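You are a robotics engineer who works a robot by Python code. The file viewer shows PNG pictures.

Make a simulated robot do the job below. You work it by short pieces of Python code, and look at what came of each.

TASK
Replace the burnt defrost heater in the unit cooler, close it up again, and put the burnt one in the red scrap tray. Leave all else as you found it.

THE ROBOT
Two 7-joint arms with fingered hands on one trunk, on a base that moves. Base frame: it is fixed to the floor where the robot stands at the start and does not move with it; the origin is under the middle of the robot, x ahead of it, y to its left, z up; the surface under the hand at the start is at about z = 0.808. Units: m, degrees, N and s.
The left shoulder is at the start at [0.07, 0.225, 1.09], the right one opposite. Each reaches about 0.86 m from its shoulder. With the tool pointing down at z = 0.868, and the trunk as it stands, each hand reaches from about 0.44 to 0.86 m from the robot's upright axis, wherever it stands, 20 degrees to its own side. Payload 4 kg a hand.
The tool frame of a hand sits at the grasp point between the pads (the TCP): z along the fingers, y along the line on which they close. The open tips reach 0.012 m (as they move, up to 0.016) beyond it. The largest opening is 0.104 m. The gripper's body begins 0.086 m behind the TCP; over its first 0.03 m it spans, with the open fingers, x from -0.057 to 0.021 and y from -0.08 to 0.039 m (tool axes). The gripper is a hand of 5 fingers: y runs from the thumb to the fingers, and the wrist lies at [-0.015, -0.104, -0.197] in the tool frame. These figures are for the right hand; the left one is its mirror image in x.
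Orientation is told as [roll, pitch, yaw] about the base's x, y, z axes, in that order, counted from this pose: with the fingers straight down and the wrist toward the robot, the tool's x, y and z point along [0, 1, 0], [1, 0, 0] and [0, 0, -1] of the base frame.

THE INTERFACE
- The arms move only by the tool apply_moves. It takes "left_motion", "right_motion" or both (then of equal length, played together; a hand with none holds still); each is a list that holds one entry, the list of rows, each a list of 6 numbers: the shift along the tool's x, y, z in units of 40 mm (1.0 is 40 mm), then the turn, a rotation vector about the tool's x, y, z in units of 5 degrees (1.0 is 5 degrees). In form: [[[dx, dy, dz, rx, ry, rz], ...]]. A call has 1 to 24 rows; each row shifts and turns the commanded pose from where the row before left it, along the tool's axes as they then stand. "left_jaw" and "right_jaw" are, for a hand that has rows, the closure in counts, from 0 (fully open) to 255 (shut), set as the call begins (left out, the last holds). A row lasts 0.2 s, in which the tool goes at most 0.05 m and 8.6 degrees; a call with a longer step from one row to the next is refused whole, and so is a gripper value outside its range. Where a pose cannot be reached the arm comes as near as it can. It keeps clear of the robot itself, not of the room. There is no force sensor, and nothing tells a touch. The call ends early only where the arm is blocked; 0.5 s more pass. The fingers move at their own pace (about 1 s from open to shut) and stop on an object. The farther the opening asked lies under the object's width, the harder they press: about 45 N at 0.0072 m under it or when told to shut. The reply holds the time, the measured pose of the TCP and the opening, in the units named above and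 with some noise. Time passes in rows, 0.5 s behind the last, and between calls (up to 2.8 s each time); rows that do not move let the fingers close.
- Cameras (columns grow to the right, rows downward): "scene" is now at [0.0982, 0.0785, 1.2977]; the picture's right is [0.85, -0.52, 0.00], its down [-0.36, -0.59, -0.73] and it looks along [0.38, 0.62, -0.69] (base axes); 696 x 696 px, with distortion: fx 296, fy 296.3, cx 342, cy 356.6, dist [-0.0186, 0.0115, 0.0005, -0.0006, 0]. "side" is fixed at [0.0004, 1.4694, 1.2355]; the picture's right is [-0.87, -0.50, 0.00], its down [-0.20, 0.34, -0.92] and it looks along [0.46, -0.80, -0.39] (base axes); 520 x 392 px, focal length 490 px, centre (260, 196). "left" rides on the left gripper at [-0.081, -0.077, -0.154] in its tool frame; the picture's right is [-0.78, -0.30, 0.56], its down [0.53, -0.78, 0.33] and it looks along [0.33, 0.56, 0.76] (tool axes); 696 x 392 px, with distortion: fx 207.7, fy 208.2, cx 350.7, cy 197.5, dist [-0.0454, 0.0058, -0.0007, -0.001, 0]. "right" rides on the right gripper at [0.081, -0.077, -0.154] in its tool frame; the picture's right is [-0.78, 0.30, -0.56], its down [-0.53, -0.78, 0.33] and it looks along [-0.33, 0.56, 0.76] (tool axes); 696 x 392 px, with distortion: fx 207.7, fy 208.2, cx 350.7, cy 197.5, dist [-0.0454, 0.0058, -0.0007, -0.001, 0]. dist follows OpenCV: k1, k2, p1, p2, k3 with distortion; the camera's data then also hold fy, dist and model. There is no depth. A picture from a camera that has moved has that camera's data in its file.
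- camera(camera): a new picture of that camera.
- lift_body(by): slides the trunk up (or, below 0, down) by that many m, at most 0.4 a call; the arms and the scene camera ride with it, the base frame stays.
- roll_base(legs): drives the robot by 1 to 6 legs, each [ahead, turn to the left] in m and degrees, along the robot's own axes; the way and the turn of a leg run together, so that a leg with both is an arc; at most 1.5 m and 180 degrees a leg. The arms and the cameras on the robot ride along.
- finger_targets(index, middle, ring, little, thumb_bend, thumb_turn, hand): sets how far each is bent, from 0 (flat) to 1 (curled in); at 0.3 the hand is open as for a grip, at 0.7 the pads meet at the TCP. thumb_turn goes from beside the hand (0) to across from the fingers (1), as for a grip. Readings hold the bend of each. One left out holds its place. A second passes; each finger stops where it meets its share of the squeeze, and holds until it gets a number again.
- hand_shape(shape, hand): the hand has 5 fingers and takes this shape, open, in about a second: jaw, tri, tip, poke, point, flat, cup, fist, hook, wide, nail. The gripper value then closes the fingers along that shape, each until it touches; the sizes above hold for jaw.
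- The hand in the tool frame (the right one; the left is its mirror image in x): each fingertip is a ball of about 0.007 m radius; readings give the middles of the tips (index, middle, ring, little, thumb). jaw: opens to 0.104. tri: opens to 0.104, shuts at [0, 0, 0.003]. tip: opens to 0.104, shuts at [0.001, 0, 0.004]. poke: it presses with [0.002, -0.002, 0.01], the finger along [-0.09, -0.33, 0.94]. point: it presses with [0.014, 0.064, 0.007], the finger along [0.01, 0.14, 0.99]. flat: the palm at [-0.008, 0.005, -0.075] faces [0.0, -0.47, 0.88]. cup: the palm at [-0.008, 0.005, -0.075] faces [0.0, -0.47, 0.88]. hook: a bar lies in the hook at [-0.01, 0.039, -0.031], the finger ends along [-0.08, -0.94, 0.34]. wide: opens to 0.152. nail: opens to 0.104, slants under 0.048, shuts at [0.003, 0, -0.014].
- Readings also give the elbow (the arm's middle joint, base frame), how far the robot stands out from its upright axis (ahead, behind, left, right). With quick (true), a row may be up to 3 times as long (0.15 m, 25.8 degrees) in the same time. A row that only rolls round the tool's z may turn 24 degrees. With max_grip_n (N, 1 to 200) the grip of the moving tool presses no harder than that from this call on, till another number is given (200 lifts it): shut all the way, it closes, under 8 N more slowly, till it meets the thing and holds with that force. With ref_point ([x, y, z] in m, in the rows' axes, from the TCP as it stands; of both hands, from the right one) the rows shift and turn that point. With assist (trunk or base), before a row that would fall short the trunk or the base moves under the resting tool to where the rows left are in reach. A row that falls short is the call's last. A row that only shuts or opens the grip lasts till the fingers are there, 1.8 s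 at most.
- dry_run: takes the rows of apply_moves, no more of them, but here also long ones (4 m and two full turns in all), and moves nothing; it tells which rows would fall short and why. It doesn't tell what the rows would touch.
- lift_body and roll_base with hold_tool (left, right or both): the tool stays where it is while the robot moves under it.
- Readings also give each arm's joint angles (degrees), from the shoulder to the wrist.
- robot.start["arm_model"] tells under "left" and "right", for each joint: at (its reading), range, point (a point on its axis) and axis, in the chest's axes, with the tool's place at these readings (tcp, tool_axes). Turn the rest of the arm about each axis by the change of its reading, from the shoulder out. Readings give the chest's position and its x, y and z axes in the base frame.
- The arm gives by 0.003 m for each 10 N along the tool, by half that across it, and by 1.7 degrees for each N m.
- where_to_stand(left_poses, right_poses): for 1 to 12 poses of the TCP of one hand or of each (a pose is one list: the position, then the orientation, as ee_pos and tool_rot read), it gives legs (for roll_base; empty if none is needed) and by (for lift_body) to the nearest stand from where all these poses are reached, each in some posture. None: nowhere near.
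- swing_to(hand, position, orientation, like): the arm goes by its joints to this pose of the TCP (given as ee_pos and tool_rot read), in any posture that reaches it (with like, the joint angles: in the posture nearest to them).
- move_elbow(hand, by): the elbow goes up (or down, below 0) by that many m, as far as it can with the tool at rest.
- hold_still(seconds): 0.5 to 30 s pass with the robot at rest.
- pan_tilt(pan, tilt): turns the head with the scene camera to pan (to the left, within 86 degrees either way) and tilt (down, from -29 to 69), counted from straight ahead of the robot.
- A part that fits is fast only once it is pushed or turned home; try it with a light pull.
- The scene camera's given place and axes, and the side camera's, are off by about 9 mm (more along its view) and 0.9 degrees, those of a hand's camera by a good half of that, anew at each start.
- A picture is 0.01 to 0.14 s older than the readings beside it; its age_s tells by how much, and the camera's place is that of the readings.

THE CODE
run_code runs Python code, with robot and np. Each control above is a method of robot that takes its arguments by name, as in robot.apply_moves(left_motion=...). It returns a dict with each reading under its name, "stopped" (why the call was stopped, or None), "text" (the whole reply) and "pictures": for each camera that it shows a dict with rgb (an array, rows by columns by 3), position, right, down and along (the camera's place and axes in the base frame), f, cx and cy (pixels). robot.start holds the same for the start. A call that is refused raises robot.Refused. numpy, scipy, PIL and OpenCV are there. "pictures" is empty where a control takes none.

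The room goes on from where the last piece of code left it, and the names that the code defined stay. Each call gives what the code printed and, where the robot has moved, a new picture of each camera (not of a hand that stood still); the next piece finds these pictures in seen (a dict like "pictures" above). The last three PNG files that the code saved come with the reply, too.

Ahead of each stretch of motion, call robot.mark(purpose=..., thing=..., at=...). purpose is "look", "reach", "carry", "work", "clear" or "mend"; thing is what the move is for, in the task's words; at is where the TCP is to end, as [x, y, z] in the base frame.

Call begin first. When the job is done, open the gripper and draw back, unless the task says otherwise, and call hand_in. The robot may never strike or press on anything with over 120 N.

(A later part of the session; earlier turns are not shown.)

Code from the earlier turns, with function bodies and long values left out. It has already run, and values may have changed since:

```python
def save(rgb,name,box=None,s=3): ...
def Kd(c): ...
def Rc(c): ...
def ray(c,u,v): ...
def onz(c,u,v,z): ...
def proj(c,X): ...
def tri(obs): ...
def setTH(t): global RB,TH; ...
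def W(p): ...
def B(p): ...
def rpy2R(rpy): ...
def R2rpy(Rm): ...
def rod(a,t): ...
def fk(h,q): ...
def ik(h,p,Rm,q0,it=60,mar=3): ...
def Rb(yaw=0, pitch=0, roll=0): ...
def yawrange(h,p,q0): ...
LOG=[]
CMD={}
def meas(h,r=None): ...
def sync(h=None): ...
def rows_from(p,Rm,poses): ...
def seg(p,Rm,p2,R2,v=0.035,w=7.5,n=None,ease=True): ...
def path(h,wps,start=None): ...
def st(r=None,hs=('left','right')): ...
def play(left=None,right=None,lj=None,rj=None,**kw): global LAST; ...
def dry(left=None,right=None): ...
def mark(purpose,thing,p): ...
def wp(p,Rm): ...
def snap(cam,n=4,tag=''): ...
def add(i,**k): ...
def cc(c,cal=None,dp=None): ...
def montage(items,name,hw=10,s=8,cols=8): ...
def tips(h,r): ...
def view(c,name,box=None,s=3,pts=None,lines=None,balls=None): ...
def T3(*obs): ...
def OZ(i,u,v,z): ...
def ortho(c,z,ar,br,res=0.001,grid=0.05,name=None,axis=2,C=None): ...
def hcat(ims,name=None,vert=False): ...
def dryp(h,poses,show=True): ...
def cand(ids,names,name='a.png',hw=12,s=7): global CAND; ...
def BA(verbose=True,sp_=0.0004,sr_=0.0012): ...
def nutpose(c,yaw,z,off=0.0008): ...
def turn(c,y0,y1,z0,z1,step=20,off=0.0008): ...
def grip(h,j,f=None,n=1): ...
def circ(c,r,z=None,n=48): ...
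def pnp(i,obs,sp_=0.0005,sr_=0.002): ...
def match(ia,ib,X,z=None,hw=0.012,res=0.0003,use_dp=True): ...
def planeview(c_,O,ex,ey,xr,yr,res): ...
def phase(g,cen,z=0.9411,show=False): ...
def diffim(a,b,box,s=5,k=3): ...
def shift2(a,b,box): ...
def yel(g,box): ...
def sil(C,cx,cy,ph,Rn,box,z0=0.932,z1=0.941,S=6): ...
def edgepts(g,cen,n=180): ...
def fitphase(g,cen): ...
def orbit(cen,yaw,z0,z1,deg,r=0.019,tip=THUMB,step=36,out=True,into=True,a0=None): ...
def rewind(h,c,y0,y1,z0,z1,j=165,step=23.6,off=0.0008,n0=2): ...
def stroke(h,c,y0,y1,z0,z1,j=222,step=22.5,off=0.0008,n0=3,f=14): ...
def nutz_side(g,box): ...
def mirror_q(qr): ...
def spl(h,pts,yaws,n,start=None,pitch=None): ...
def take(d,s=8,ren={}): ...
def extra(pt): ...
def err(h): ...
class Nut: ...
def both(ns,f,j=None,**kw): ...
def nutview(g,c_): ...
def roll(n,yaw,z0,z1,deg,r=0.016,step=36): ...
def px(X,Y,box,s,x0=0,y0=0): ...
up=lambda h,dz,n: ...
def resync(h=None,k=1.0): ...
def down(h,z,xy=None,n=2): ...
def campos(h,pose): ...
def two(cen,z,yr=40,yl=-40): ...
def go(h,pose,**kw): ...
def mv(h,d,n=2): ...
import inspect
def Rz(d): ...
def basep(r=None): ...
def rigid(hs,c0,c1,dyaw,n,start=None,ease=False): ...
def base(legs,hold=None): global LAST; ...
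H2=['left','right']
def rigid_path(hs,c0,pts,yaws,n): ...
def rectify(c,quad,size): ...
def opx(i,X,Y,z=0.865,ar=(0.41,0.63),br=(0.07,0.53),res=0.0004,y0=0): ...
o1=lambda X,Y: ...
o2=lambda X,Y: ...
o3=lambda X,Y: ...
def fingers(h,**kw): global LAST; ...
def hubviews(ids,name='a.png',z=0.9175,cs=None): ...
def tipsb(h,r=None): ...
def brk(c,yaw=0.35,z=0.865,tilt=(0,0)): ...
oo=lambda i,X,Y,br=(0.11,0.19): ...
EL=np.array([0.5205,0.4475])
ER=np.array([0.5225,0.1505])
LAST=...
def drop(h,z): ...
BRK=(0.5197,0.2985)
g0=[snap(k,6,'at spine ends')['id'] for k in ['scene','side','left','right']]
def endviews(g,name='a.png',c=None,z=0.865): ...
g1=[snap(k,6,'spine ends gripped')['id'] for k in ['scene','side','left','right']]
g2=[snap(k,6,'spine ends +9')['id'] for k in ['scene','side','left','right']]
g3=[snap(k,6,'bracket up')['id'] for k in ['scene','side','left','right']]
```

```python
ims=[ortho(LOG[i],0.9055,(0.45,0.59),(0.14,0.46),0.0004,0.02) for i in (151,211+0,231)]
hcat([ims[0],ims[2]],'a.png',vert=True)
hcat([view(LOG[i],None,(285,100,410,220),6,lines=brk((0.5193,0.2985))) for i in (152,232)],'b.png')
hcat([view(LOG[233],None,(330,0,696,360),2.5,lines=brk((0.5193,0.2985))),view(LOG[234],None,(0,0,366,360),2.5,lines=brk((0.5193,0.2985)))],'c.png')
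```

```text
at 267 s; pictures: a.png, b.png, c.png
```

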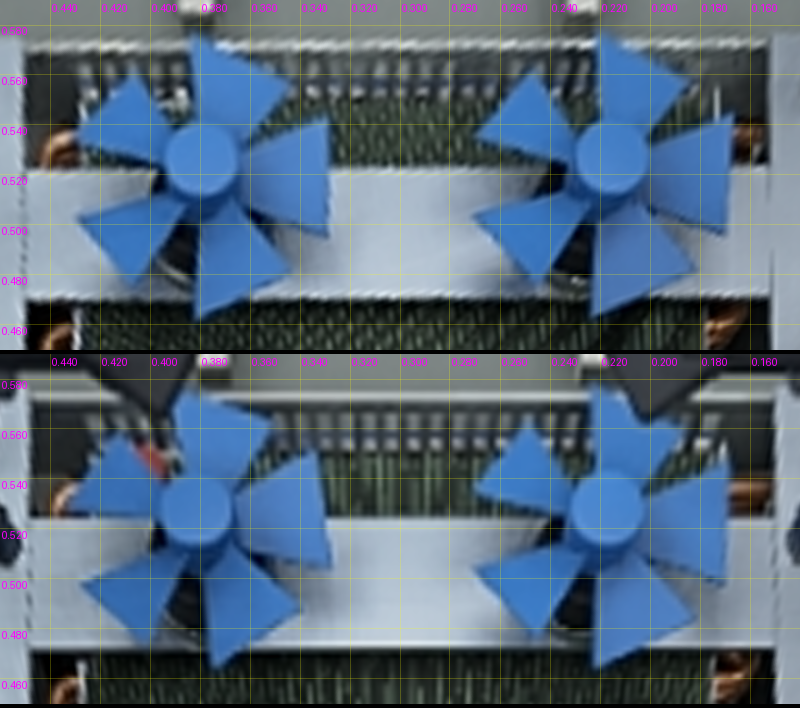

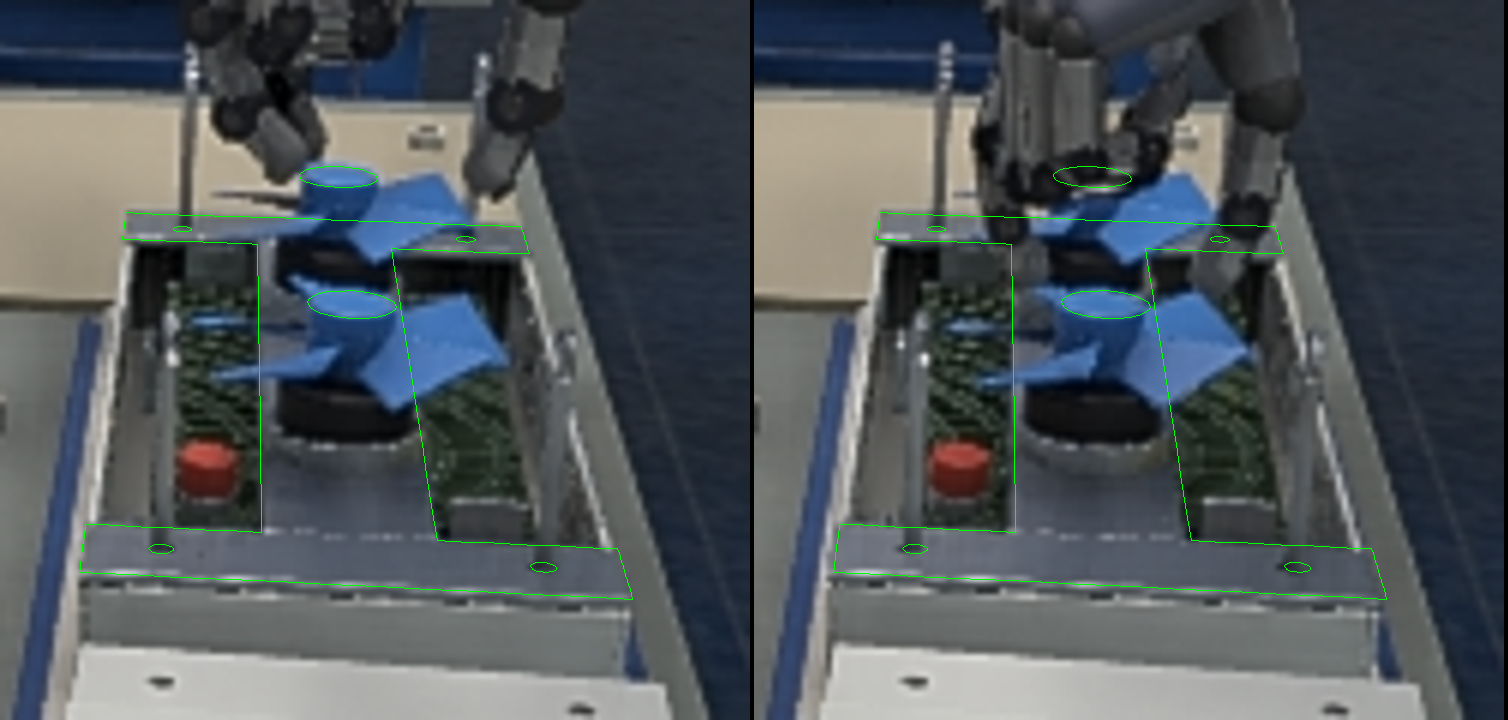

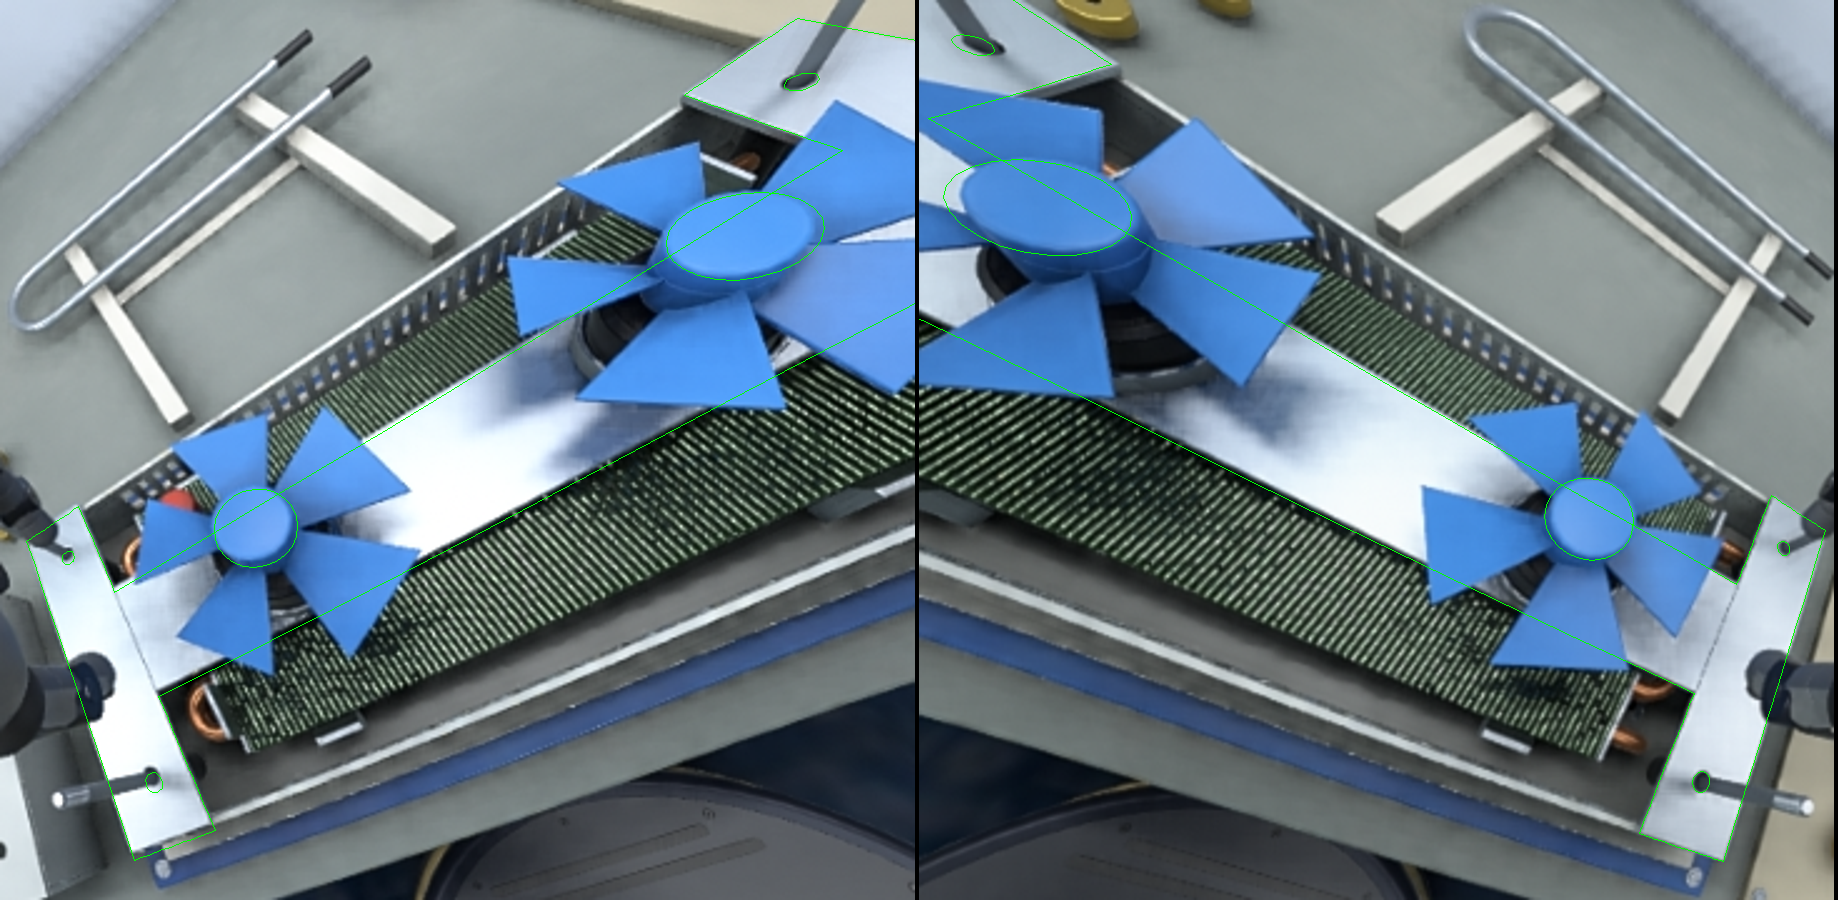

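```python
mark('mend','motor bracket',[0.5200,0.448,0.858])
def body(dz,**kw):
    global LAST
    LAST=robot.lift_body(by=float(dz),**kw)
    for h in CMD:
        if kw.get('hold_tool') in (h,'both'): continue
        CMD[h]=(CMD[h][0]+[0,0,dz],CMD[h][1])
    if LAST['stopped']:print('!!',LAST['stopped'])
resync('right',0.6)
def two(zl,zr,xl,xr,n):
    return dict(left=seg(*CMD['left'],[*xl,zl],CMD['left'][1],n=n),right=seg(*CMD['right'],[*xr,zr],CMD['right'][1],n=n))
o=two(0.93,0.93,[0.5203,0.4478],[0.5212,0.1498],2);st0={h:o[h][-1] for h in H2}
o['left']+=seg(*st0['left'],[0.5203,0.4478,0.864],st0['left'][1],n=4)+[(np.array([0.5203,0.4478,0.8575]),st0['left'][1])]
o['right']+=seg(*st0['right'],[0.5212,0.1498,0.864],st0['right'][1],n=4)+[(np.array([0.5212,0.1498,0.8555]),st0['right'][1])]
play(**o,lj=88,rj=88);st();print(tipsb('left')[[0,4]],tipsb('right')[[0,4]],LAST['left_bend'],LAST['right_bend'])
g0=[snap(k,6,'at spine ends 2')['id'] for k in ['scene','side','left','right']];print(g0)
endviews(g0)
```

```text
left p [0.521  0.4475 0.8612] rpy [-0.2 -0.4 -0. ] err mm [ 0.7 -0.3  3.7] deg [-0.2 -0.4 -0.4] gap 0.0692 q [65.7, 47.9, -99.6, 122.6, 22.1, -72.9, 90.4]
right p [0.5212 0.1515 0.8566] rpy [ 0.5 -0.2  0.2] err mm [0.  1.7 1.1] deg [ 0.5 -0.2 -0.2] gap 0.0677 q [62.2, 47.5, -96.0, 121.7, -158.5, 73.2, -92.0]
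t 269.8 stopped None chest [0.0596 0.299  1.2394] base [-0.0572, 0.2965, 23.0]
[[0.561  0.4471 0.8564]
 [0.4783 0.4476 0.8572]] [[0.5622 0.152  0.8533]
 [0.4795 0.1515 0.8533]] [0.44, 0.93, 0.95, 0.96, 0.44, 1.0] [0.44, 0.93, 0.95, 0.96, 0.43, 1.0]
[235, 236, 237, 238]
at 270 s; pictures: scene, right, left, side, a.png
```

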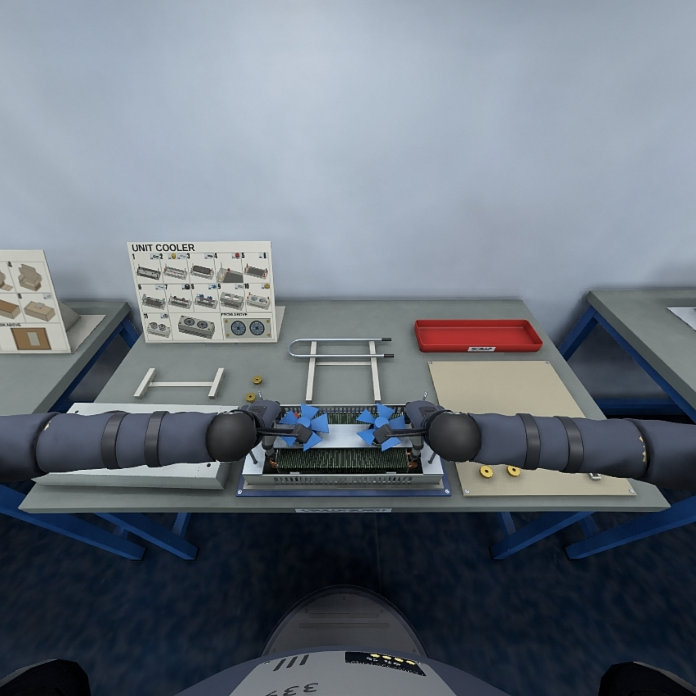

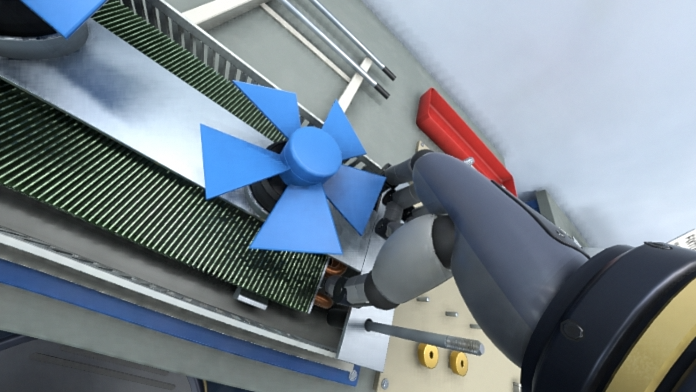

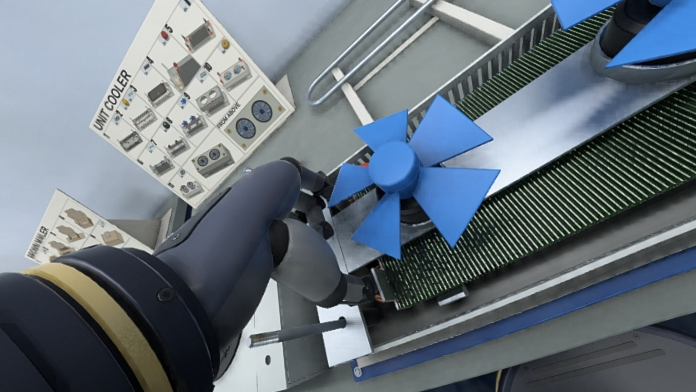

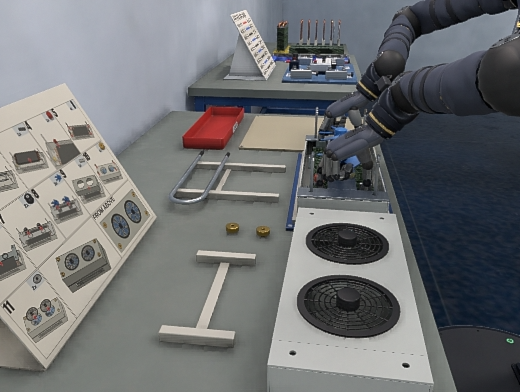

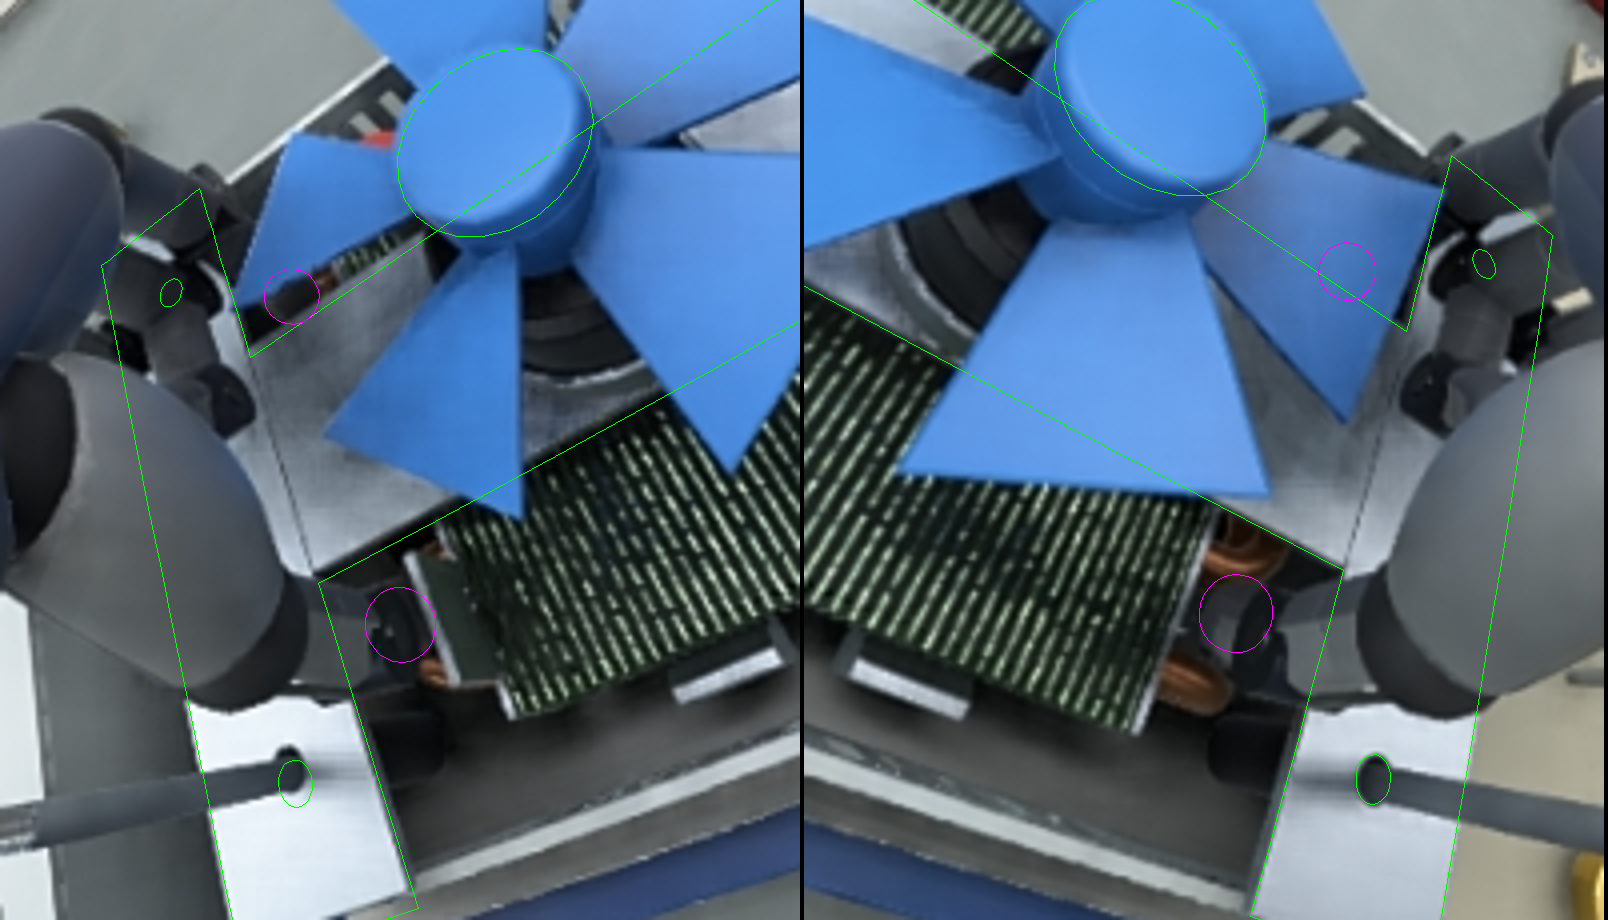

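```python
play(left=[(CMD['left'][0]+[-0.0008,0,0.001],CMD['left'][1])]*2,right=[CMD['right']]*2,lj=148,rj=148,max_grip_n=16);st();print(tipsb('left')[[0,4]],tipsb('right')[[0,4]])
g1=[snap(k,6,'spine ends gripped 2')['id'] for k in ['scene','side','left','right']];print(g1)
endviews(g1,'a.png')
mark('carry','motor bracket',[0.715,0.4475,0.815])
body(0.016);st();print(tipsb('left')[[0,4]],tipsb('right')[[0,4]])
g2=[snap(k,6,'spine ends +15')['id'] for k in ['scene','side','left','right']];print(g2)
endviews(g2,'c.png',z=0.879);hcat([view(LOG[i],None,(285,100,410,220),6) for i in (g1[1],g2[1])],'b.png')
```

```text
left p [0.5195 0.447  0.8602] rpy [-0.1  0.  -0. ] err mm [ 0.  -0.8  1.7] deg [-0.1 -0.  -0.4] gap 0.0488 q [65.8, 47.9, -99.5, 122.6, 22.7, -73.0, 90.1]
right p [0.5225 0.1497 0.8589] rpy [ 0.5 -0.2  0. ] err mm [ 1.3 -0.1  3.4] deg [ 0.5 -0.2 -0.4] gap 0.0499 q [62.4, 47.5, -95.9, 121.8, -158.4, 73.3, -92.0]
t 270.7 stopped None chest [0.0598 0.299  1.2394] base [-0.0571, 0.2965, 23.0]
[[0.55   0.4469 0.8568]
 [0.4887 0.4469 0.8575]] [[0.5542 0.1495 0.8565]
 [0.489  0.1498 0.8557]]
[239, 240, 241, 242]
left p [0.5206 0.448  0.875 ] rpy [-0.1  0.3 -0. ] err mm [1.1 0.2 0.5] deg [-0.1  0.3 -0.4] gap 0.0441 q [66.3, 47.9, -100.1, 122.6, 23.0, -73.0, 90.3]
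right p [0.5214 0.1507 0.8706] rpy [0.3 0.1 0.2] err mm [ 0.2  0.9 -0.9] deg [ 0.3  0.1 -0.2] gap 0.0429 q [62.7, 47.6, -96.6, 121.8, -158.3, 73.1, -91.7]
t 271.6 stopped None chest [0.0612 0.2994 1.2542] base [-0.0572, 0.2965, 23.0]
[[0.5512 0.4476 0.8704]
 [0.4893 0.4482 0.8727]] [[0.5474 0.152  0.867 ]
 [0.4915 0.1507 0.8676]]
[243, 244, 245, 246]
at 272 s; pictures: scene, right, left, side, a.png, c.png, b.png
```

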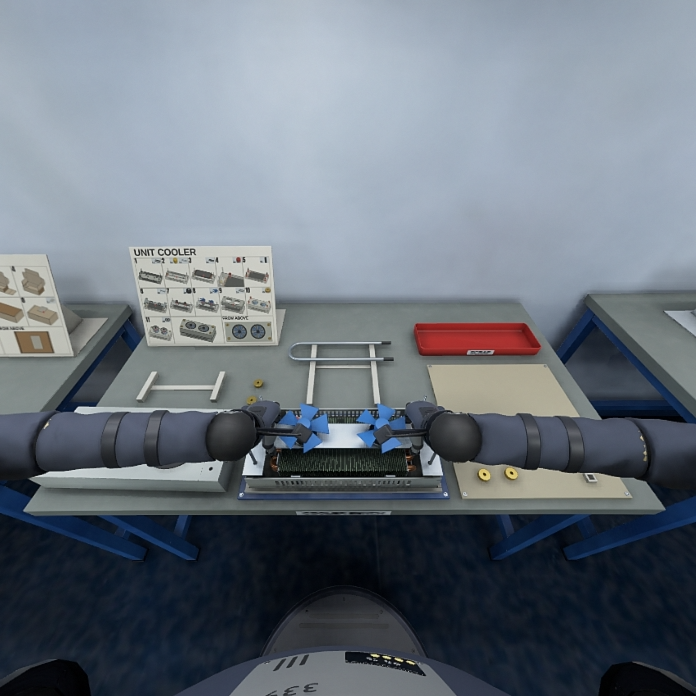

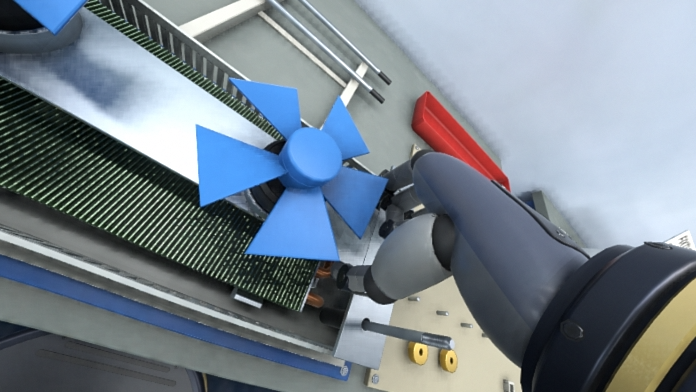

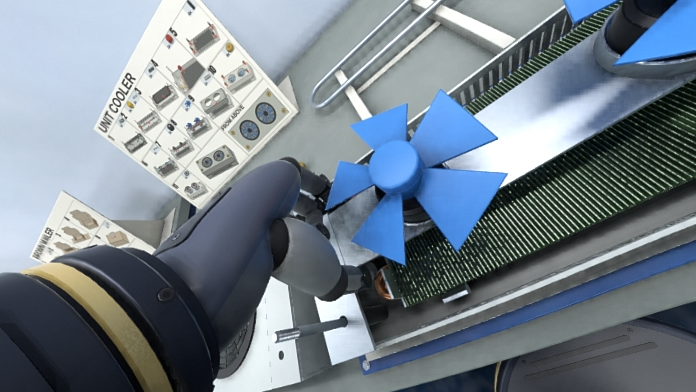

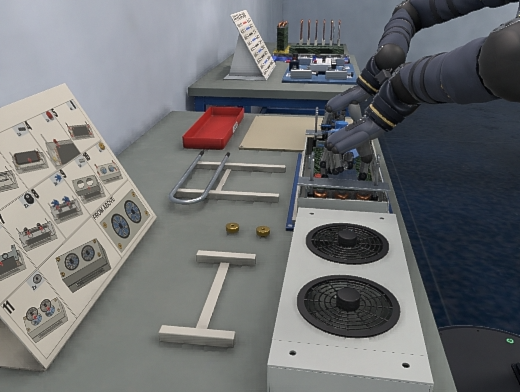

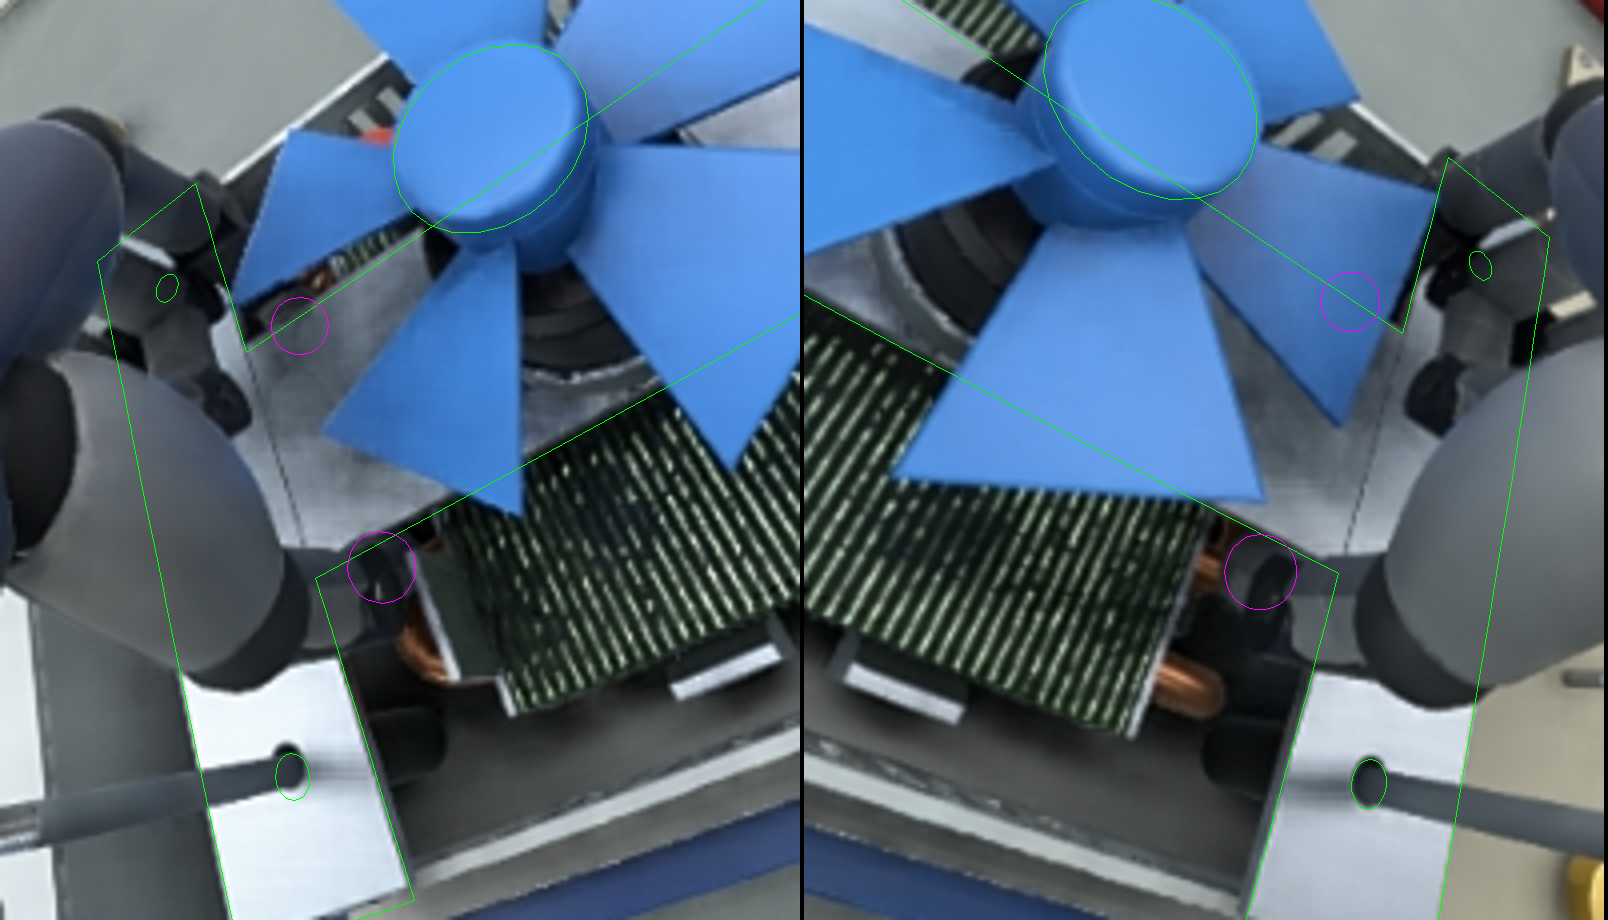

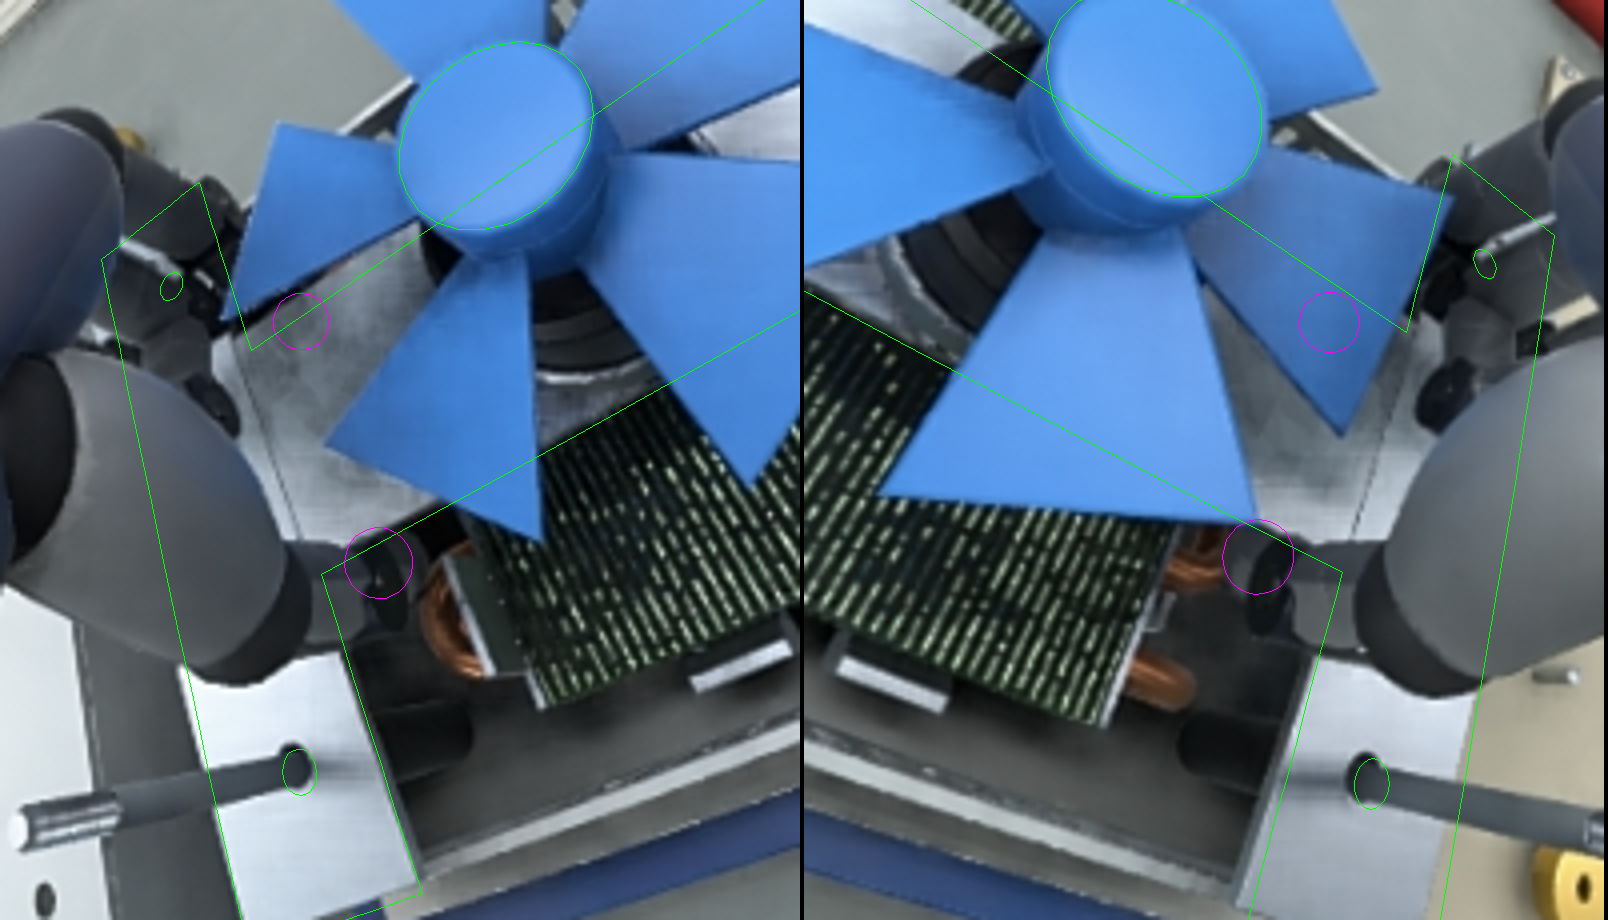

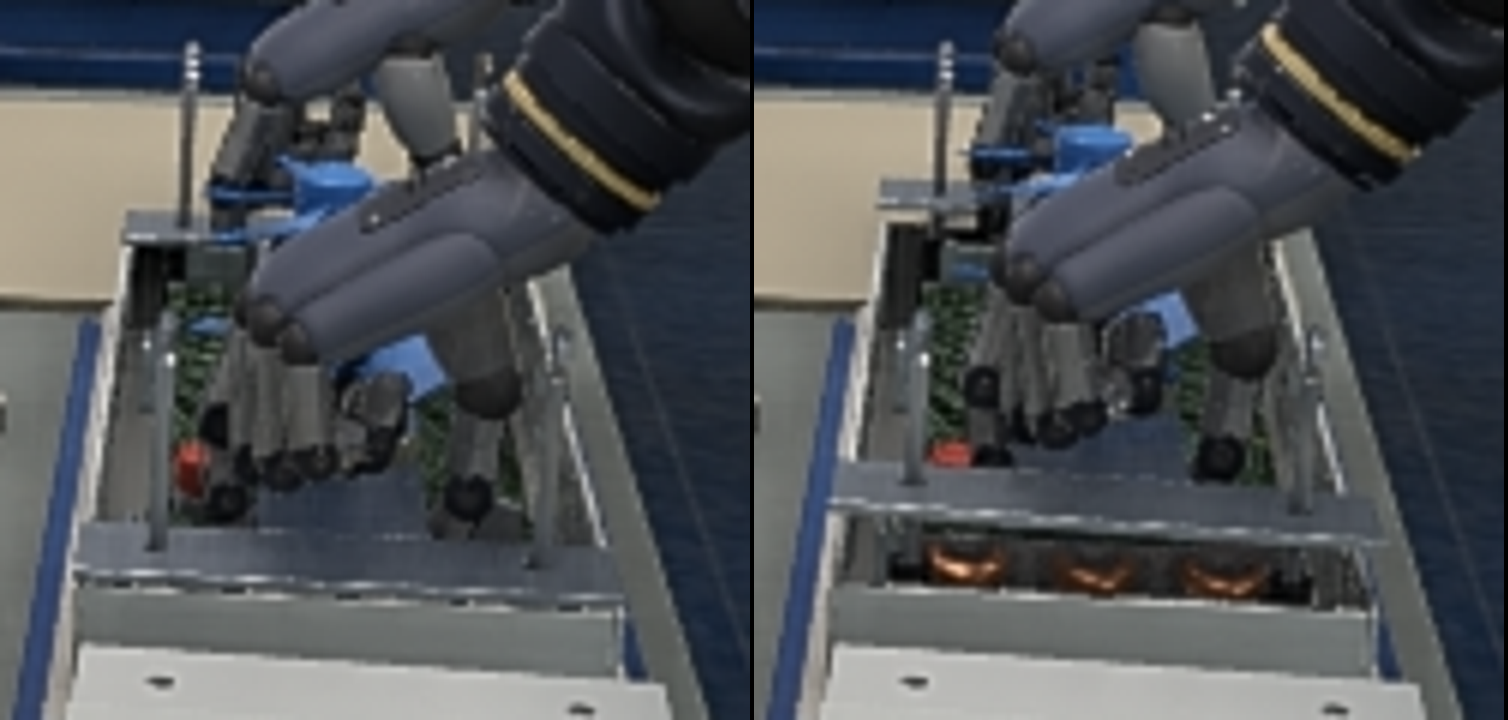

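```python
play(left=[CMD['left']],right=[CMD['right']],lj=159,rj=158,max_grip_n=16);st();print(tipsb('left')[[0,4]],tipsb('right')[[0,4]])
g3=[snap(k,6,'spine ends +15 closed')['id'] for k in ['scene','side','left','right']];print(g3)
endviews(g3,'c.png',z=0.884);hcat([view(LOG[i],None,(285,100,410,220),6) for i in (g2[1],g3[1])],'b.png')
```

```text
left p [0.5182 0.4481 0.8751] rpy [-0.1  0.3 -0. ] err mm [-1.3  0.3  0.6] deg [-0.1  0.3 -0.4] gap 0.0417 q [66.4, 47.9, -100.1, 122.6, 23.1, -73.0, 90.3]
right p [0.5219 0.1497 0.8722] rpy [ 0.3 -0.1  0.2] err mm [ 0.7 -0.1  0.7] deg [ 0.3 -0.1 -0.2] gap 0.0406 q [62.7, 47.6, -96.6, 121.9, -158.5, 73.1, -91.6]
t 272.5 stopped None chest [0.0602 0.2985 1.2537] base [-0.0572, 0.2965, 23.0]
[[0.5434 0.4468 0.8723]
 [0.4877 0.4471 0.8712]] [[0.5448 0.1499 0.8684]
 [0.492  0.1497 0.869 ]]
[247, 248, 249, 250]
at 272 s; pictures: scene, side, c.png, b.png
```

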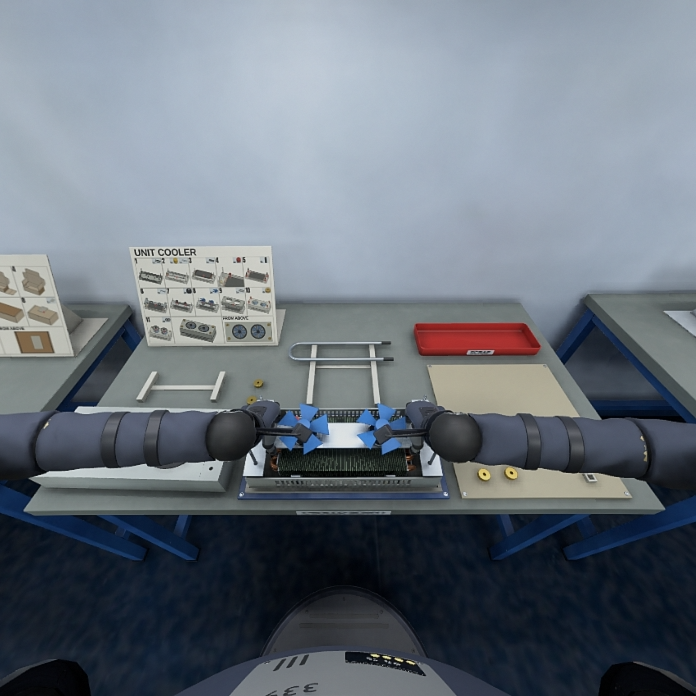

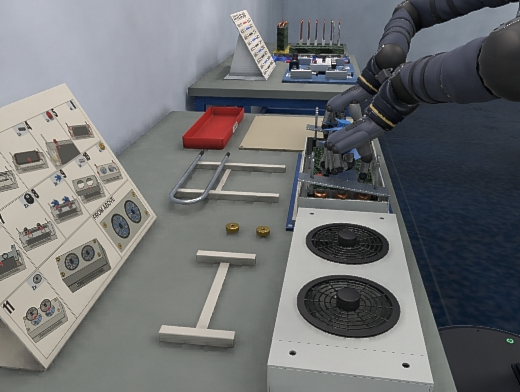

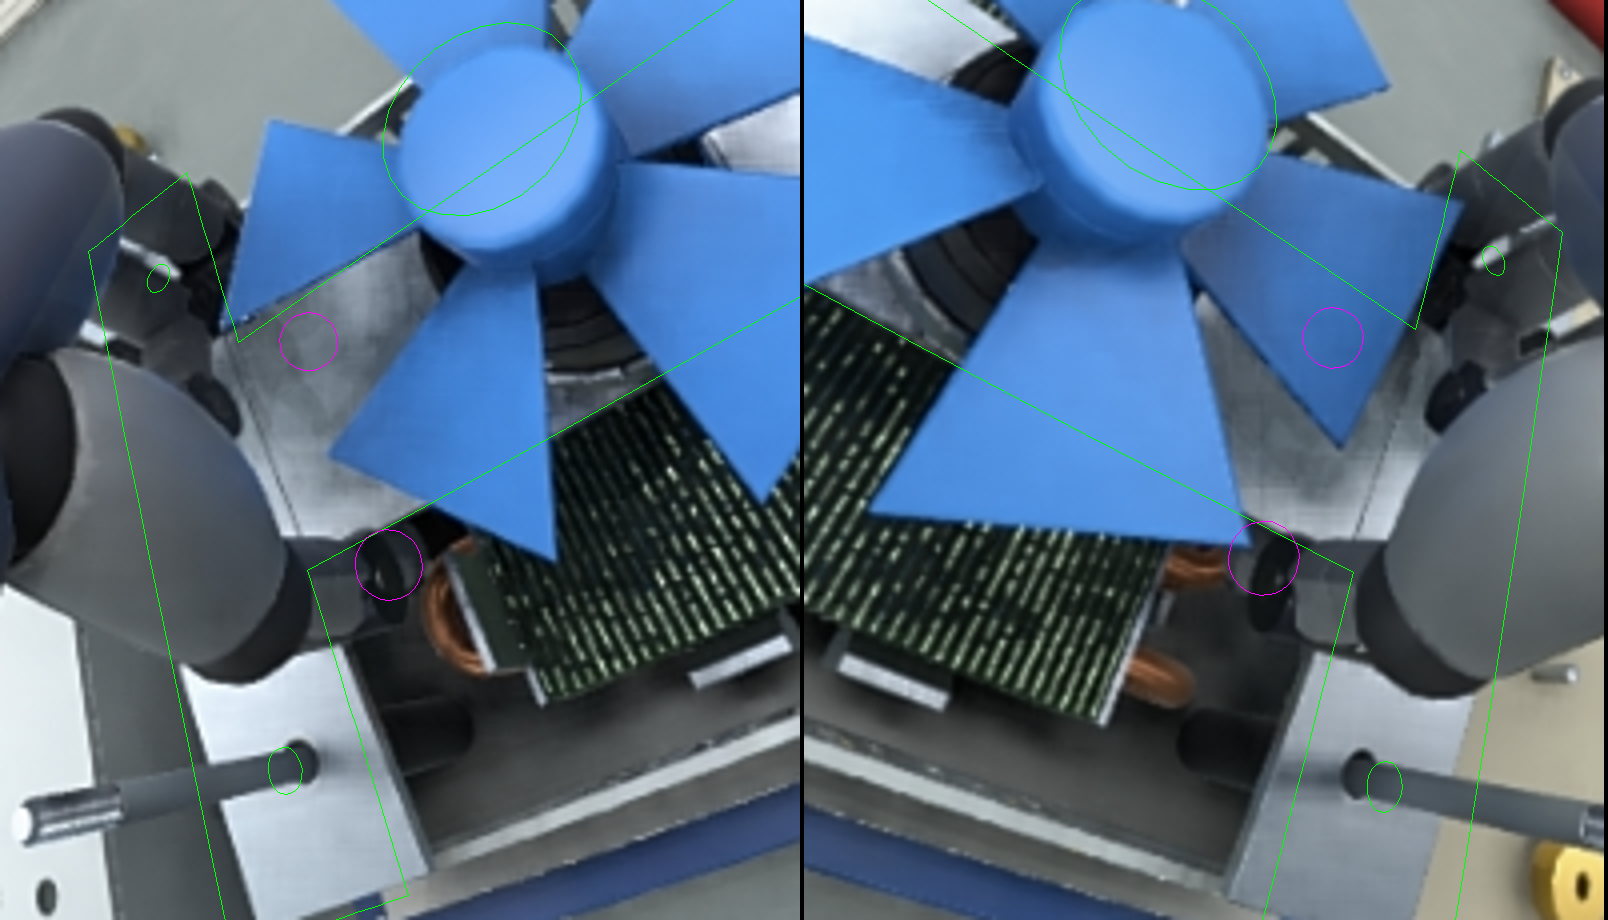

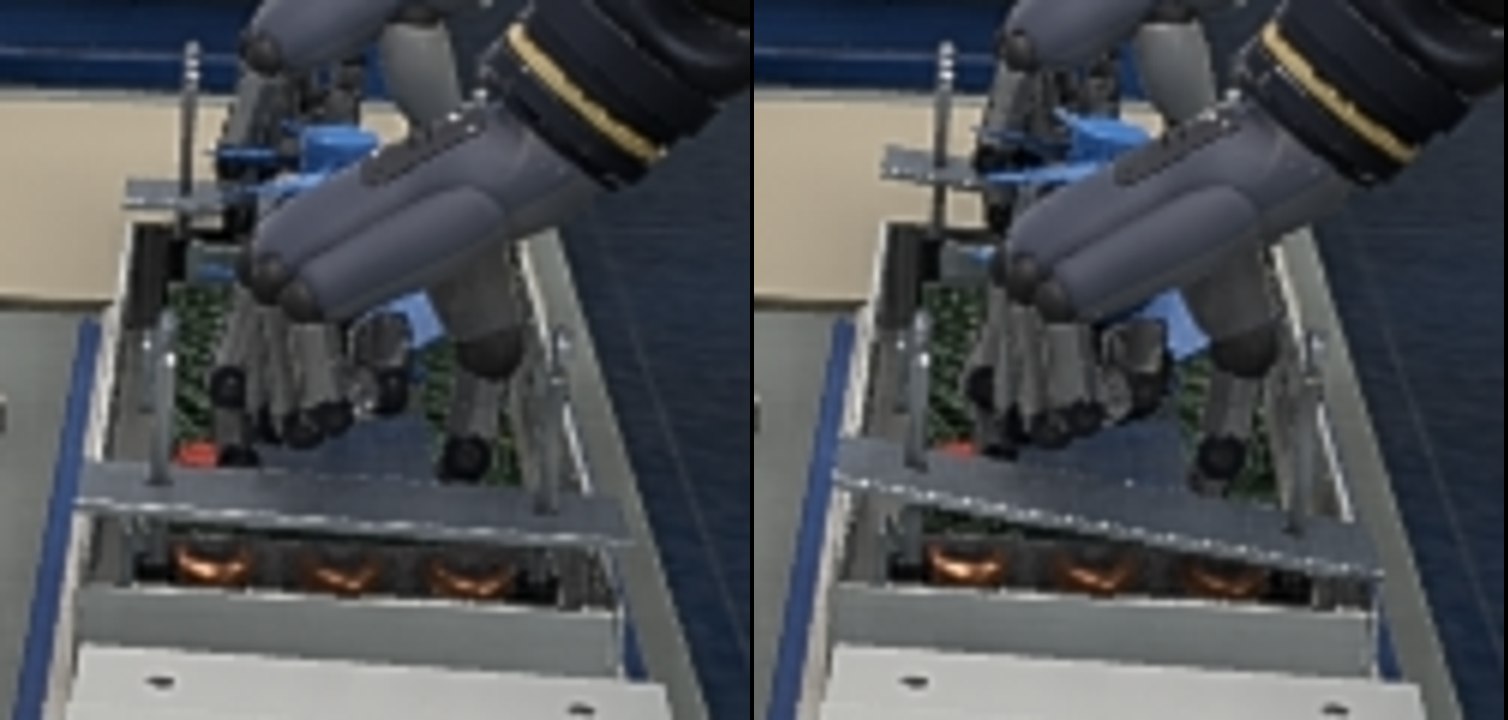

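```python
play(left=[CMD['left']],right=[CMD['right']],lj=174,rj=174,max_grip_n=14);st();print(tipsb('left')[[0,4]],tipsb('right')[[0,4]])
g4=[snap(k,6,'spine ends +15 closed more')['id'] for k in ['scene','side','left','right']];print(g4)
endviews(g4,'c.png',z=0.889);hcat([view(LOG[i],None,(285,100,410,220),6) for i in (g3[1],g4[1])],'b.png')
```

```text
left p [0.5183 0.4478 0.8751] rpy [-0.1  0.3 -0. ] err mm [-1.2  0.   0.6] deg [-0.1  0.3 -0.4] gap 0.0405 q [66.4, 47.9, -100.0, 122.6, 23.2, -73.0, 90.3]
right p [0.5221 0.1496 0.8723] rpy [ 0.4 -0.3  0.1] err mm [ 0.9 -0.2  0.8] deg [ 0.4 -0.3 -0.3] gap 0.0402 q [62.7, 47.6, -96.6, 121.9, -158.5, 73.1, -91.6]
t 273.0 stopped None chest [0.0602 0.2984 1.2537] base [-0.0571, 0.2965, 23.0]
[[0.543  0.4482 0.8715]
 [0.4884 0.4473 0.872 ]] [[0.5462 0.1506 0.8703]
 [0.4922 0.1497 0.869 ]]
[251, 252, 253, 254]
at 273 s; pictures: scene, side, c.png, b.png
```

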